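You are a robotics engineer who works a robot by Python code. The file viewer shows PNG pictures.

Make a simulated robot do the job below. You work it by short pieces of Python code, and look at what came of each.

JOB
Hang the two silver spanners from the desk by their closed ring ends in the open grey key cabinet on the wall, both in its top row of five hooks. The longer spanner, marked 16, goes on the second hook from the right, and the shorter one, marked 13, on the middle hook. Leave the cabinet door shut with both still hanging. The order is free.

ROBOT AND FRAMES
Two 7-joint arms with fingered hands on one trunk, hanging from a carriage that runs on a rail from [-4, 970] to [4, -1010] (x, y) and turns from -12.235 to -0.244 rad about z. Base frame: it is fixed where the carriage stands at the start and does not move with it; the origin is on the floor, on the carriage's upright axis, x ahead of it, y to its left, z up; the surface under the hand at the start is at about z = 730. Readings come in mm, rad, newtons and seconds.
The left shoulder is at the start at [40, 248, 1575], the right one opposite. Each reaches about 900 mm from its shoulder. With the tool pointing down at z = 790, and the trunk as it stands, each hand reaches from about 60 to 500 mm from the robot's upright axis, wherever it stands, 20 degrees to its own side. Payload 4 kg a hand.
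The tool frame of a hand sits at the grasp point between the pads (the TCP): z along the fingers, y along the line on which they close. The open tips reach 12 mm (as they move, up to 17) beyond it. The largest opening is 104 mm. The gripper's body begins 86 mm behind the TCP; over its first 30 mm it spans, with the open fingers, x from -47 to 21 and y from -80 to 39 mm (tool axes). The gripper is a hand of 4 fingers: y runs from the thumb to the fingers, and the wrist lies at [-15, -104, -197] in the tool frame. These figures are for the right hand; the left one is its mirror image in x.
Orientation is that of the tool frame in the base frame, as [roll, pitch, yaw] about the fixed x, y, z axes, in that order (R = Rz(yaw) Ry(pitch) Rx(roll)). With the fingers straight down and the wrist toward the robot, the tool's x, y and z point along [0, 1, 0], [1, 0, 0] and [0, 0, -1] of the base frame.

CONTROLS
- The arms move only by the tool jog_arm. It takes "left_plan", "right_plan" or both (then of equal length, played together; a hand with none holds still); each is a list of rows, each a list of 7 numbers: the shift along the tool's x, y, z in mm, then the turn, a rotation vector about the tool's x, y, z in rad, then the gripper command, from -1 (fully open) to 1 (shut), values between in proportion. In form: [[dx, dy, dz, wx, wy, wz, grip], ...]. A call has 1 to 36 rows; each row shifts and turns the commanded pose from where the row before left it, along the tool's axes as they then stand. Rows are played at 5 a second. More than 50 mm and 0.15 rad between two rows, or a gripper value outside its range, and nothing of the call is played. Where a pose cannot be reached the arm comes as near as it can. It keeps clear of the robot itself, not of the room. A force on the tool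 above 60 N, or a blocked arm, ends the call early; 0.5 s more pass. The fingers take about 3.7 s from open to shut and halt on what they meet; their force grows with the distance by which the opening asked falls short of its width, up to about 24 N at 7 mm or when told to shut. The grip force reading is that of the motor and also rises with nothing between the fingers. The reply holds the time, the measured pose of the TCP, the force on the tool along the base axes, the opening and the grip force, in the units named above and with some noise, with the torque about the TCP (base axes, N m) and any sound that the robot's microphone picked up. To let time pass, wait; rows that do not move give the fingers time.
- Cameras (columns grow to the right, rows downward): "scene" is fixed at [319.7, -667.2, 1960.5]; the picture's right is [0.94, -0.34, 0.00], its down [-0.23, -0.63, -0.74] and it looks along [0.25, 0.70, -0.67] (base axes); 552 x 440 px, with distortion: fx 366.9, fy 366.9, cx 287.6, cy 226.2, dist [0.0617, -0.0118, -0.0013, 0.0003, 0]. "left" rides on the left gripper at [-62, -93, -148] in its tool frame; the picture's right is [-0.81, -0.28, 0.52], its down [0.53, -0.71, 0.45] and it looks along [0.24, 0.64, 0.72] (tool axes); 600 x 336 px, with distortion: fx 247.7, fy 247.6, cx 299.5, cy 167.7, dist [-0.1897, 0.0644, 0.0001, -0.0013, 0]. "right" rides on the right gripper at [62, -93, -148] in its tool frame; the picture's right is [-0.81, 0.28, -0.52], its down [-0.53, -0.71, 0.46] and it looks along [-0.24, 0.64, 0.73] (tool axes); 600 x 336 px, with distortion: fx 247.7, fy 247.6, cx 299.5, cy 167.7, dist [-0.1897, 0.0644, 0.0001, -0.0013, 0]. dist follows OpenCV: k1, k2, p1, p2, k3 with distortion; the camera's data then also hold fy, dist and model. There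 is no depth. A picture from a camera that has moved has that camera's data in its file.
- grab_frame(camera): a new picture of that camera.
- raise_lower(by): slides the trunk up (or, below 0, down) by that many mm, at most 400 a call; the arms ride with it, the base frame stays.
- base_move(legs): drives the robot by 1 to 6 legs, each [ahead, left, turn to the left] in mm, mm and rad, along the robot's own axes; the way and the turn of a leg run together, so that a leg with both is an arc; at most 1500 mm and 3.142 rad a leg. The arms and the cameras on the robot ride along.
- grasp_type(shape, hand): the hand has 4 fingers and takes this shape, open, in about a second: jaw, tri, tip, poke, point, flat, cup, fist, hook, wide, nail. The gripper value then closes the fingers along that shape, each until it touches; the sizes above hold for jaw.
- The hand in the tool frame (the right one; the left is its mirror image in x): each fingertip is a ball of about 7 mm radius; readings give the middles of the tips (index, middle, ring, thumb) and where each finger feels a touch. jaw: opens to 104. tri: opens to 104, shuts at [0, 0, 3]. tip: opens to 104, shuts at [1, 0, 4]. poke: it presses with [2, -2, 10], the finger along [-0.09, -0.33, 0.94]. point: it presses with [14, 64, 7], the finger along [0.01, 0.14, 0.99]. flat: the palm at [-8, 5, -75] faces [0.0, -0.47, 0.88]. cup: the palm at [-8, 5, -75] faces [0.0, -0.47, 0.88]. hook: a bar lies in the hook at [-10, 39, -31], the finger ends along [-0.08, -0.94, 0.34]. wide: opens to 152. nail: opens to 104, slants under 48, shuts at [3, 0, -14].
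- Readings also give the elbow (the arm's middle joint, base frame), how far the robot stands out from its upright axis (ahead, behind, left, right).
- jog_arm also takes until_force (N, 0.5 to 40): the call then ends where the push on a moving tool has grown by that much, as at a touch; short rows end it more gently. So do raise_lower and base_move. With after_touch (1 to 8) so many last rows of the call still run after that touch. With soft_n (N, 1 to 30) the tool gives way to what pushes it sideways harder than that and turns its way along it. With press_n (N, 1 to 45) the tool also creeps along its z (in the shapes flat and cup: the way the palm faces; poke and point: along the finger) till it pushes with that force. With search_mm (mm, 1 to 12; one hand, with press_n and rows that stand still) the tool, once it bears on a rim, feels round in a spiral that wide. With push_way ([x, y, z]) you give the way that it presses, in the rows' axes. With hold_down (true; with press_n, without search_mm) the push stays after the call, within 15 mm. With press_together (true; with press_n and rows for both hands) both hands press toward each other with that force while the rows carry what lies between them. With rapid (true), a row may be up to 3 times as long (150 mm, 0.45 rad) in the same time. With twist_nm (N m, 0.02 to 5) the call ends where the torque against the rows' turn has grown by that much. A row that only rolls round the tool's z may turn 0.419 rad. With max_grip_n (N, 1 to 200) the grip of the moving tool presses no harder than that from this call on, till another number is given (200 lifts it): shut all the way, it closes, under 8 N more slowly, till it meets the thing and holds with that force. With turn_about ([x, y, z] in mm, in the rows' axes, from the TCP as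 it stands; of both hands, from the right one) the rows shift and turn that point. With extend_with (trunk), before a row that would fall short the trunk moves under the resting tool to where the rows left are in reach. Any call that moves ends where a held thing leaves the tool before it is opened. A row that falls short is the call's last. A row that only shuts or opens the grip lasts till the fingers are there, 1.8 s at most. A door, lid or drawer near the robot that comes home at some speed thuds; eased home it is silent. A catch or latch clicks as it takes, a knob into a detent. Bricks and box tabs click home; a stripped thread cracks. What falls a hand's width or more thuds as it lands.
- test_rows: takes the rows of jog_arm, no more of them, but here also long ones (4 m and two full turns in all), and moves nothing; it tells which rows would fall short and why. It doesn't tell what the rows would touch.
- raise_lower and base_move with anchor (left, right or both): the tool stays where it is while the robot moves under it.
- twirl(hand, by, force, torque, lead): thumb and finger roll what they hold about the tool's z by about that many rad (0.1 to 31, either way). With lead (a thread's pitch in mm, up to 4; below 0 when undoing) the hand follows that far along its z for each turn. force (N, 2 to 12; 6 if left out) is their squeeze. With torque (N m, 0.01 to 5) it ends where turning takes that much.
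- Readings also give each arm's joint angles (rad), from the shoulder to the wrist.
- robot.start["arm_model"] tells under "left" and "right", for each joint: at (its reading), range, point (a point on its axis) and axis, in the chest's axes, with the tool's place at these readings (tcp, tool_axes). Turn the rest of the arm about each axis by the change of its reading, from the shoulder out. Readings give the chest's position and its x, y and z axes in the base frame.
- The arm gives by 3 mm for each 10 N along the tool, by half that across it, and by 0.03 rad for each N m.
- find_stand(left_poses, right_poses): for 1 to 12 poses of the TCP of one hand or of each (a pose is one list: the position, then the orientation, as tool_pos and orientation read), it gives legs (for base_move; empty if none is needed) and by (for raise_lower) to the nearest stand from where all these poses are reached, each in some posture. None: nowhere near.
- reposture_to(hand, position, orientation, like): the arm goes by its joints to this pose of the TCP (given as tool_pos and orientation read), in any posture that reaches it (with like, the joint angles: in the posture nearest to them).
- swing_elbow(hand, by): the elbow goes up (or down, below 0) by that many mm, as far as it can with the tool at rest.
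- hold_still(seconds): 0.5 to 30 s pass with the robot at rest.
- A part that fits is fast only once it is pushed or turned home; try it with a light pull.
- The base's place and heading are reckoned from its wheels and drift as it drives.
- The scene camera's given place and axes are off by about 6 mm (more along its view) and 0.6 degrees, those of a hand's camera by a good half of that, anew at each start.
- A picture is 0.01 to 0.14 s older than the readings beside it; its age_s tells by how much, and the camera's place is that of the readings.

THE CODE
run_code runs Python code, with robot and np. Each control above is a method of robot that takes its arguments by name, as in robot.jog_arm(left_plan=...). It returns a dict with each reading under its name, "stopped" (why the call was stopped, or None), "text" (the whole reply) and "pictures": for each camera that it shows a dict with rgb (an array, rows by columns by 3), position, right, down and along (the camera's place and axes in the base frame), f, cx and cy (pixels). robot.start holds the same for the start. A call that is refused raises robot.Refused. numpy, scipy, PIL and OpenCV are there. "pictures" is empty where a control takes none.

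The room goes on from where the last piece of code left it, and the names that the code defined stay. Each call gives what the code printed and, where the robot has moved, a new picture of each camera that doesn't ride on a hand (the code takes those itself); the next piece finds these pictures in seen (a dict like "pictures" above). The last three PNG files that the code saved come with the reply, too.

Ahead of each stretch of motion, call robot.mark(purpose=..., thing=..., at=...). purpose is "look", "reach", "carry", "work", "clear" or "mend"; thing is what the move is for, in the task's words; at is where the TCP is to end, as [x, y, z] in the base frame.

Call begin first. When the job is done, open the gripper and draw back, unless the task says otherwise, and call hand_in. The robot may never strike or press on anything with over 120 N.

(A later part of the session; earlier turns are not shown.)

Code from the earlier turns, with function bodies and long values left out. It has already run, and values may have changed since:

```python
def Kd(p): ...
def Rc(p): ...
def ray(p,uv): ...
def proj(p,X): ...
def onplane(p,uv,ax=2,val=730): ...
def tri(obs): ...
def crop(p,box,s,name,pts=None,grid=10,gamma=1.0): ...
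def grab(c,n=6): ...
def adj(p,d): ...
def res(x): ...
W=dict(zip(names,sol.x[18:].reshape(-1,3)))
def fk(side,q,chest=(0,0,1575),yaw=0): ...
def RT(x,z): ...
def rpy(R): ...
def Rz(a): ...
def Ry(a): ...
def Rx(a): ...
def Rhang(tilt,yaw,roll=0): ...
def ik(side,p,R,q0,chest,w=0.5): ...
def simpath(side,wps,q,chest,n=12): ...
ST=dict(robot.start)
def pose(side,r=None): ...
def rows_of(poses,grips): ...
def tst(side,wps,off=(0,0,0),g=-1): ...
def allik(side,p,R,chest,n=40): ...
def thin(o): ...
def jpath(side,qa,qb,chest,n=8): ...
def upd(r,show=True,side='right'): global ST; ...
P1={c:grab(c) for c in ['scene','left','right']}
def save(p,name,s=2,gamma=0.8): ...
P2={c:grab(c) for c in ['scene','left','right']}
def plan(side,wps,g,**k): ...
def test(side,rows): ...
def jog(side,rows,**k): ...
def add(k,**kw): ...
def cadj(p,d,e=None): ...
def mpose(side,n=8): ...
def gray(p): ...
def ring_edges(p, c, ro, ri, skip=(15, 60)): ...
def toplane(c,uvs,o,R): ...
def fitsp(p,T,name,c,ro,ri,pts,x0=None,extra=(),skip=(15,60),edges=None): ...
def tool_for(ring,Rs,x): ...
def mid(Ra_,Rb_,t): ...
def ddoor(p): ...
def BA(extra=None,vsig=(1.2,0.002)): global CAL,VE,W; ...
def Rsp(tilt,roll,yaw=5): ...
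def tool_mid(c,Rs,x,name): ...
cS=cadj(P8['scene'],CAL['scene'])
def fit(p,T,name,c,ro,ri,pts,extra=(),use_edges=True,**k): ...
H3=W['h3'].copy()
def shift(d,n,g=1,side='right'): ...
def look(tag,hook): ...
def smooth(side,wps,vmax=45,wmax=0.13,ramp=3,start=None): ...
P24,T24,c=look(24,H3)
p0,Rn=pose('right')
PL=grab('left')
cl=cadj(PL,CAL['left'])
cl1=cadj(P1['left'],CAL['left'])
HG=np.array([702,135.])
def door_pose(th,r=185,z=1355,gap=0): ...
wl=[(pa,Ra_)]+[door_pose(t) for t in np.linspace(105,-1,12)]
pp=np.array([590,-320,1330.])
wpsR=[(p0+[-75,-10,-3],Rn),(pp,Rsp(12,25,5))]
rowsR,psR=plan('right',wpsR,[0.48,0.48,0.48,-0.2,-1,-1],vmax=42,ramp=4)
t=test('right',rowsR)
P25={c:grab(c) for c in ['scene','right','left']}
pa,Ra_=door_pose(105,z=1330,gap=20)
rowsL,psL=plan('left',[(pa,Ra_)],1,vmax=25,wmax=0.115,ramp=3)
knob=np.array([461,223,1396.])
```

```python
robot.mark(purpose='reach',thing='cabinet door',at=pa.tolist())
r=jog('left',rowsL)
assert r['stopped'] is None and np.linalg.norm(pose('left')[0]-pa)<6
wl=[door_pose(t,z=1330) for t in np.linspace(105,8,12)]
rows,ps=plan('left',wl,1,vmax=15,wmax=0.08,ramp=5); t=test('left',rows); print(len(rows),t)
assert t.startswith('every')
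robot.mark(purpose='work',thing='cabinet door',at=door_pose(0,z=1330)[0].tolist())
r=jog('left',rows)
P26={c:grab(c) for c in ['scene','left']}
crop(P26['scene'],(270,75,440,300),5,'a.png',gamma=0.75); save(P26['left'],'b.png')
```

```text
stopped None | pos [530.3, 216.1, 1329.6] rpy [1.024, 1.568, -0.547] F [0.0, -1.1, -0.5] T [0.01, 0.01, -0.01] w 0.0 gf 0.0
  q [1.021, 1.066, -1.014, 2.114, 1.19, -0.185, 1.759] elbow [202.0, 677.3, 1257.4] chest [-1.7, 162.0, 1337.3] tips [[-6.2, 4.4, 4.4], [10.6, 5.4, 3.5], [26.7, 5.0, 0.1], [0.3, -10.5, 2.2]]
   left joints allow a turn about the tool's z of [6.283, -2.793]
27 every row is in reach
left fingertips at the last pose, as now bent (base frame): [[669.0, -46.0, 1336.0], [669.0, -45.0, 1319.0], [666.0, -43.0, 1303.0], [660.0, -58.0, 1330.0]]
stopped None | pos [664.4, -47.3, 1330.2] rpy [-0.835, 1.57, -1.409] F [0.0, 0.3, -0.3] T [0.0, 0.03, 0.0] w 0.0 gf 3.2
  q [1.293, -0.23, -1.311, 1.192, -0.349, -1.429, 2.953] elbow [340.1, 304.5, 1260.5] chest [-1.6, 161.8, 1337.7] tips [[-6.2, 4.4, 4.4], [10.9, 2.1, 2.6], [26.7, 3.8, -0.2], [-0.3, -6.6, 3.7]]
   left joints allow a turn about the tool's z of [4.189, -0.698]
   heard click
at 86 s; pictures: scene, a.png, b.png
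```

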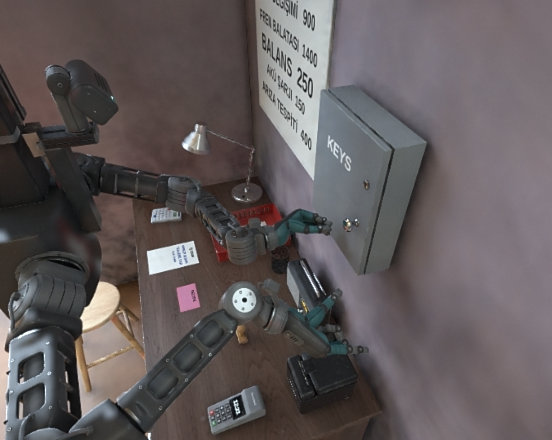

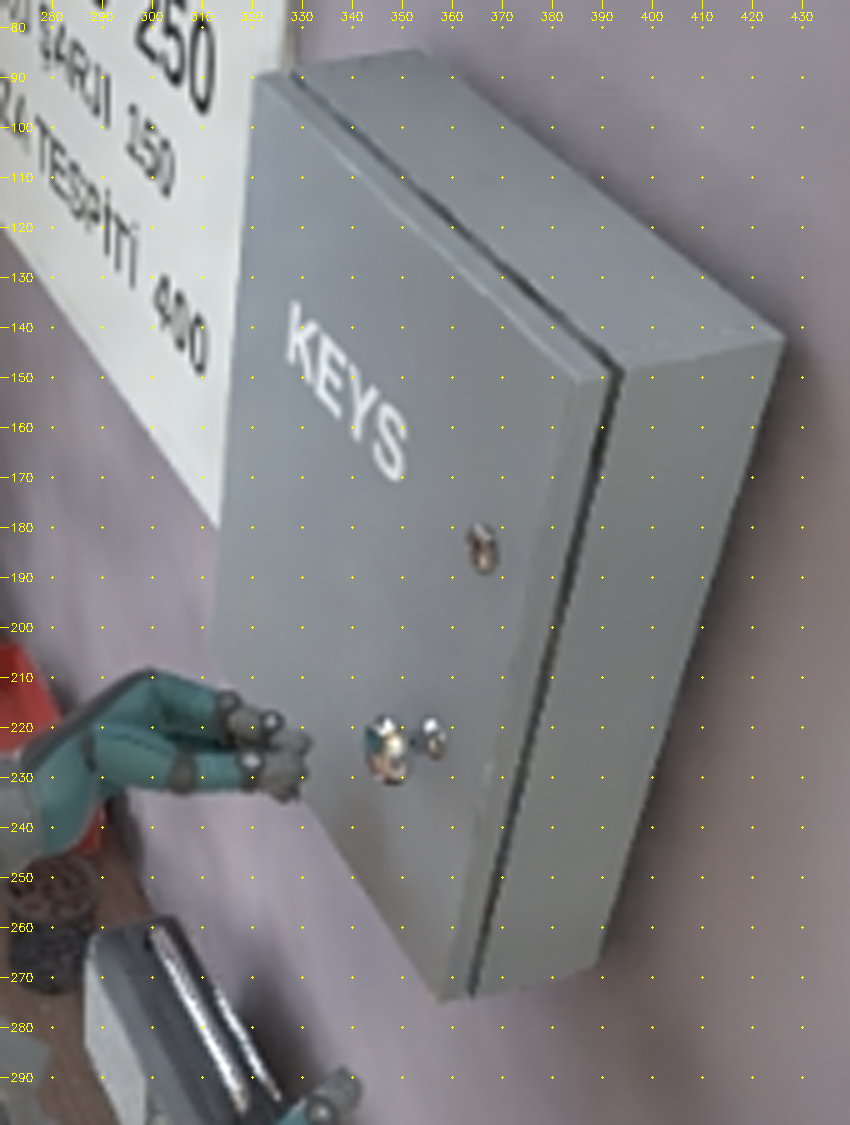

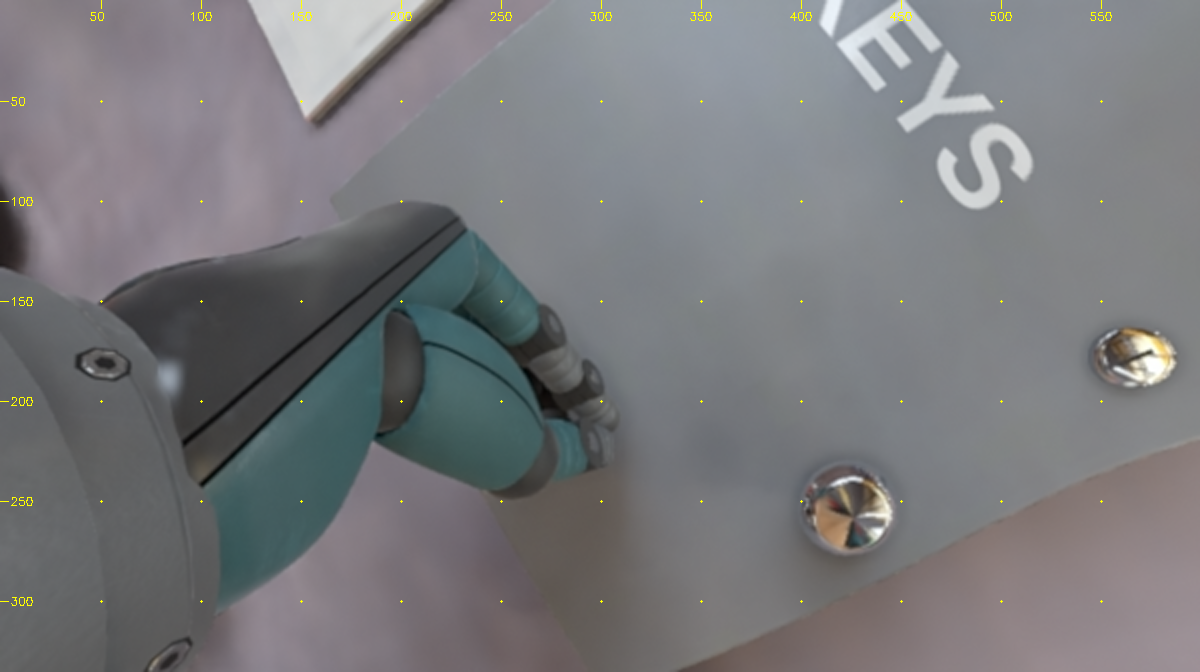

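```python
a=onplane(cS,(321,89.3),2,1609.3); b=onplane(cS,(385.8,150.5),2,1609.3)
a0=onplane(cS,(328,88.5),2,1611); b0=onplane(cS,(394.5,148.5),2,1611)
ang=lambda a,b: np.degrees(np.arctan2(a[0]-b[0],a[1]-b[1]))
print(a,b,a0,b0,'door angle',ang(a,b)-ang(a0,b0))
if abs(ang(a,b)-ang(a0,b0))<0.6:
    p0,Rn=pose('left'); pp=np.array([555,70,1335.])
    rows,ps=plan('left',[(pp,Rz(-10)@Rn)],[0.5,-1,-1,-1],vmax=14,ramp=3); t=test('left',rows); print(len(rows),t)
    assert t.startswith('every')
    robot.mark(purpose='clear',thing='cabinet door',at=pp.tolist())
    r=jog('left',rows)
    P27=grab('scene'); save(P27,'a.png'); save(P1['scene'],'b.png')
```

```text
[ 703.19   135.969 1609.3  ] [ 703.287 -164.722 1609.3  ] [ 719.39   131.159 1611.   ] [ 720.478 -166.179 1611.   ] door angle 0.19095730239319472
14 every row is in reach
left fingertips at the last pose, as now bent (base frame): [[559.0, 70.0, 1341.0], [557.0, 69.0, 1324.0], [556.0, 72.0, 1308.0], [552.0, 63.0, 1335.0]]
stopped None | pos [552.6, 69.5, 1335.2] rpy [-2.778, 1.563, 2.759] F [0.1, -0.1, -0.3] T [0.0, 0.01, 0.03] w 103.9 gf 0.1
  q [1.096, 0.239, -1.223, 2.026, -0.325, -1.548, 2.754] elbow [332.0, 459.6, 1198.0] chest [-0.2, 160.7, 1337.7] tips [[-6.1, 59.2, 3.2], [11.0, 59.3, 4.6], [27.6, 60.0, 0.0], [0.7, -59.4, 2.1]]
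   left joints allow a turn about the tool's z of [4.887, -1.396]
at 89 s; pictures: scene, a.png, b.png
```

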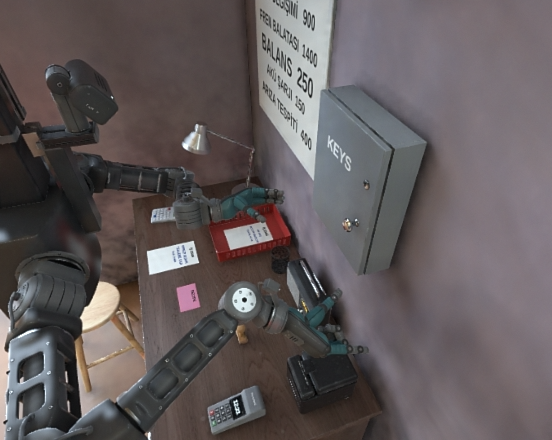

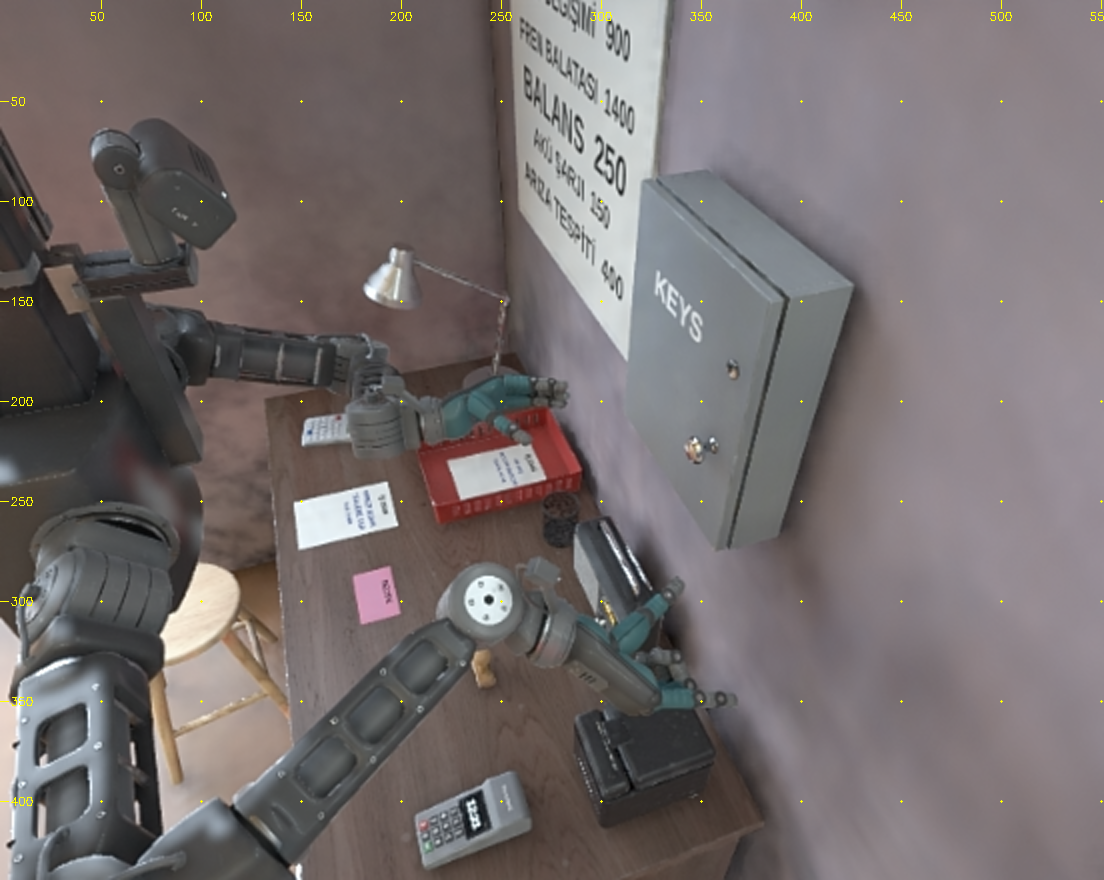

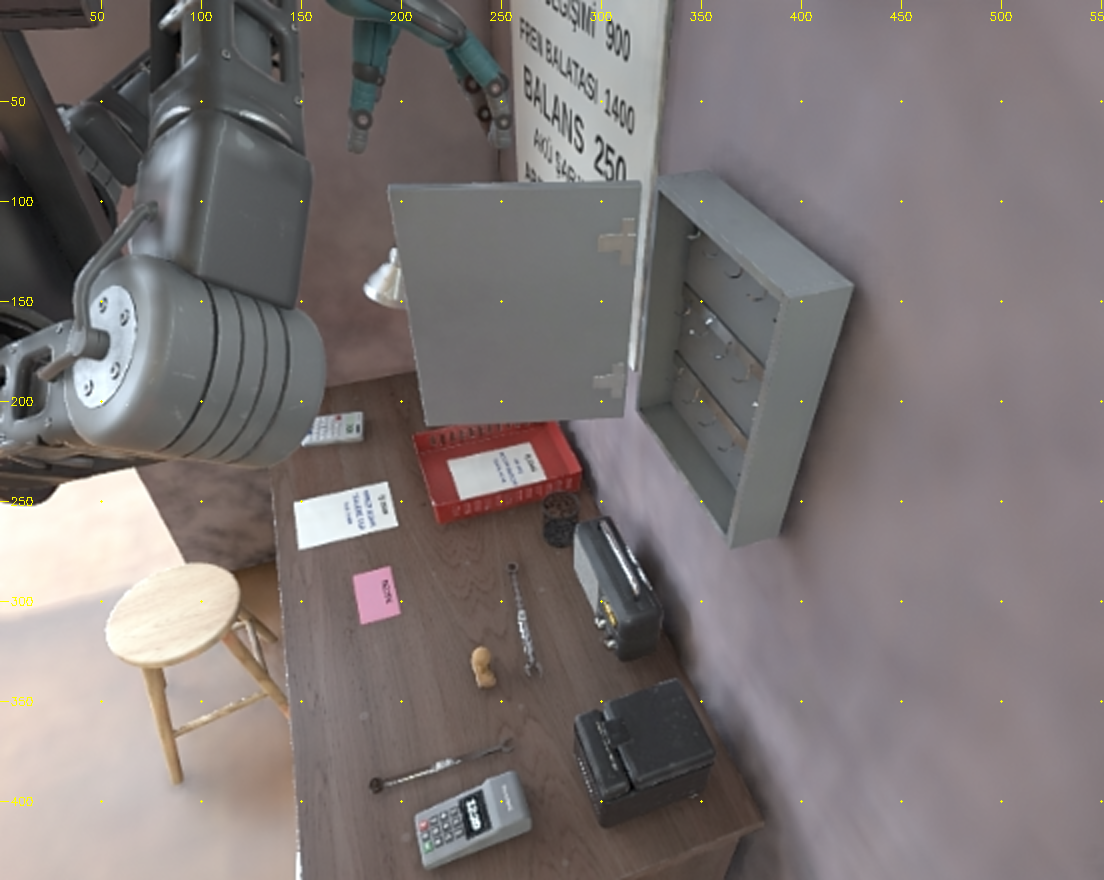

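Request:
hand_in()

```text
Handed in.
```

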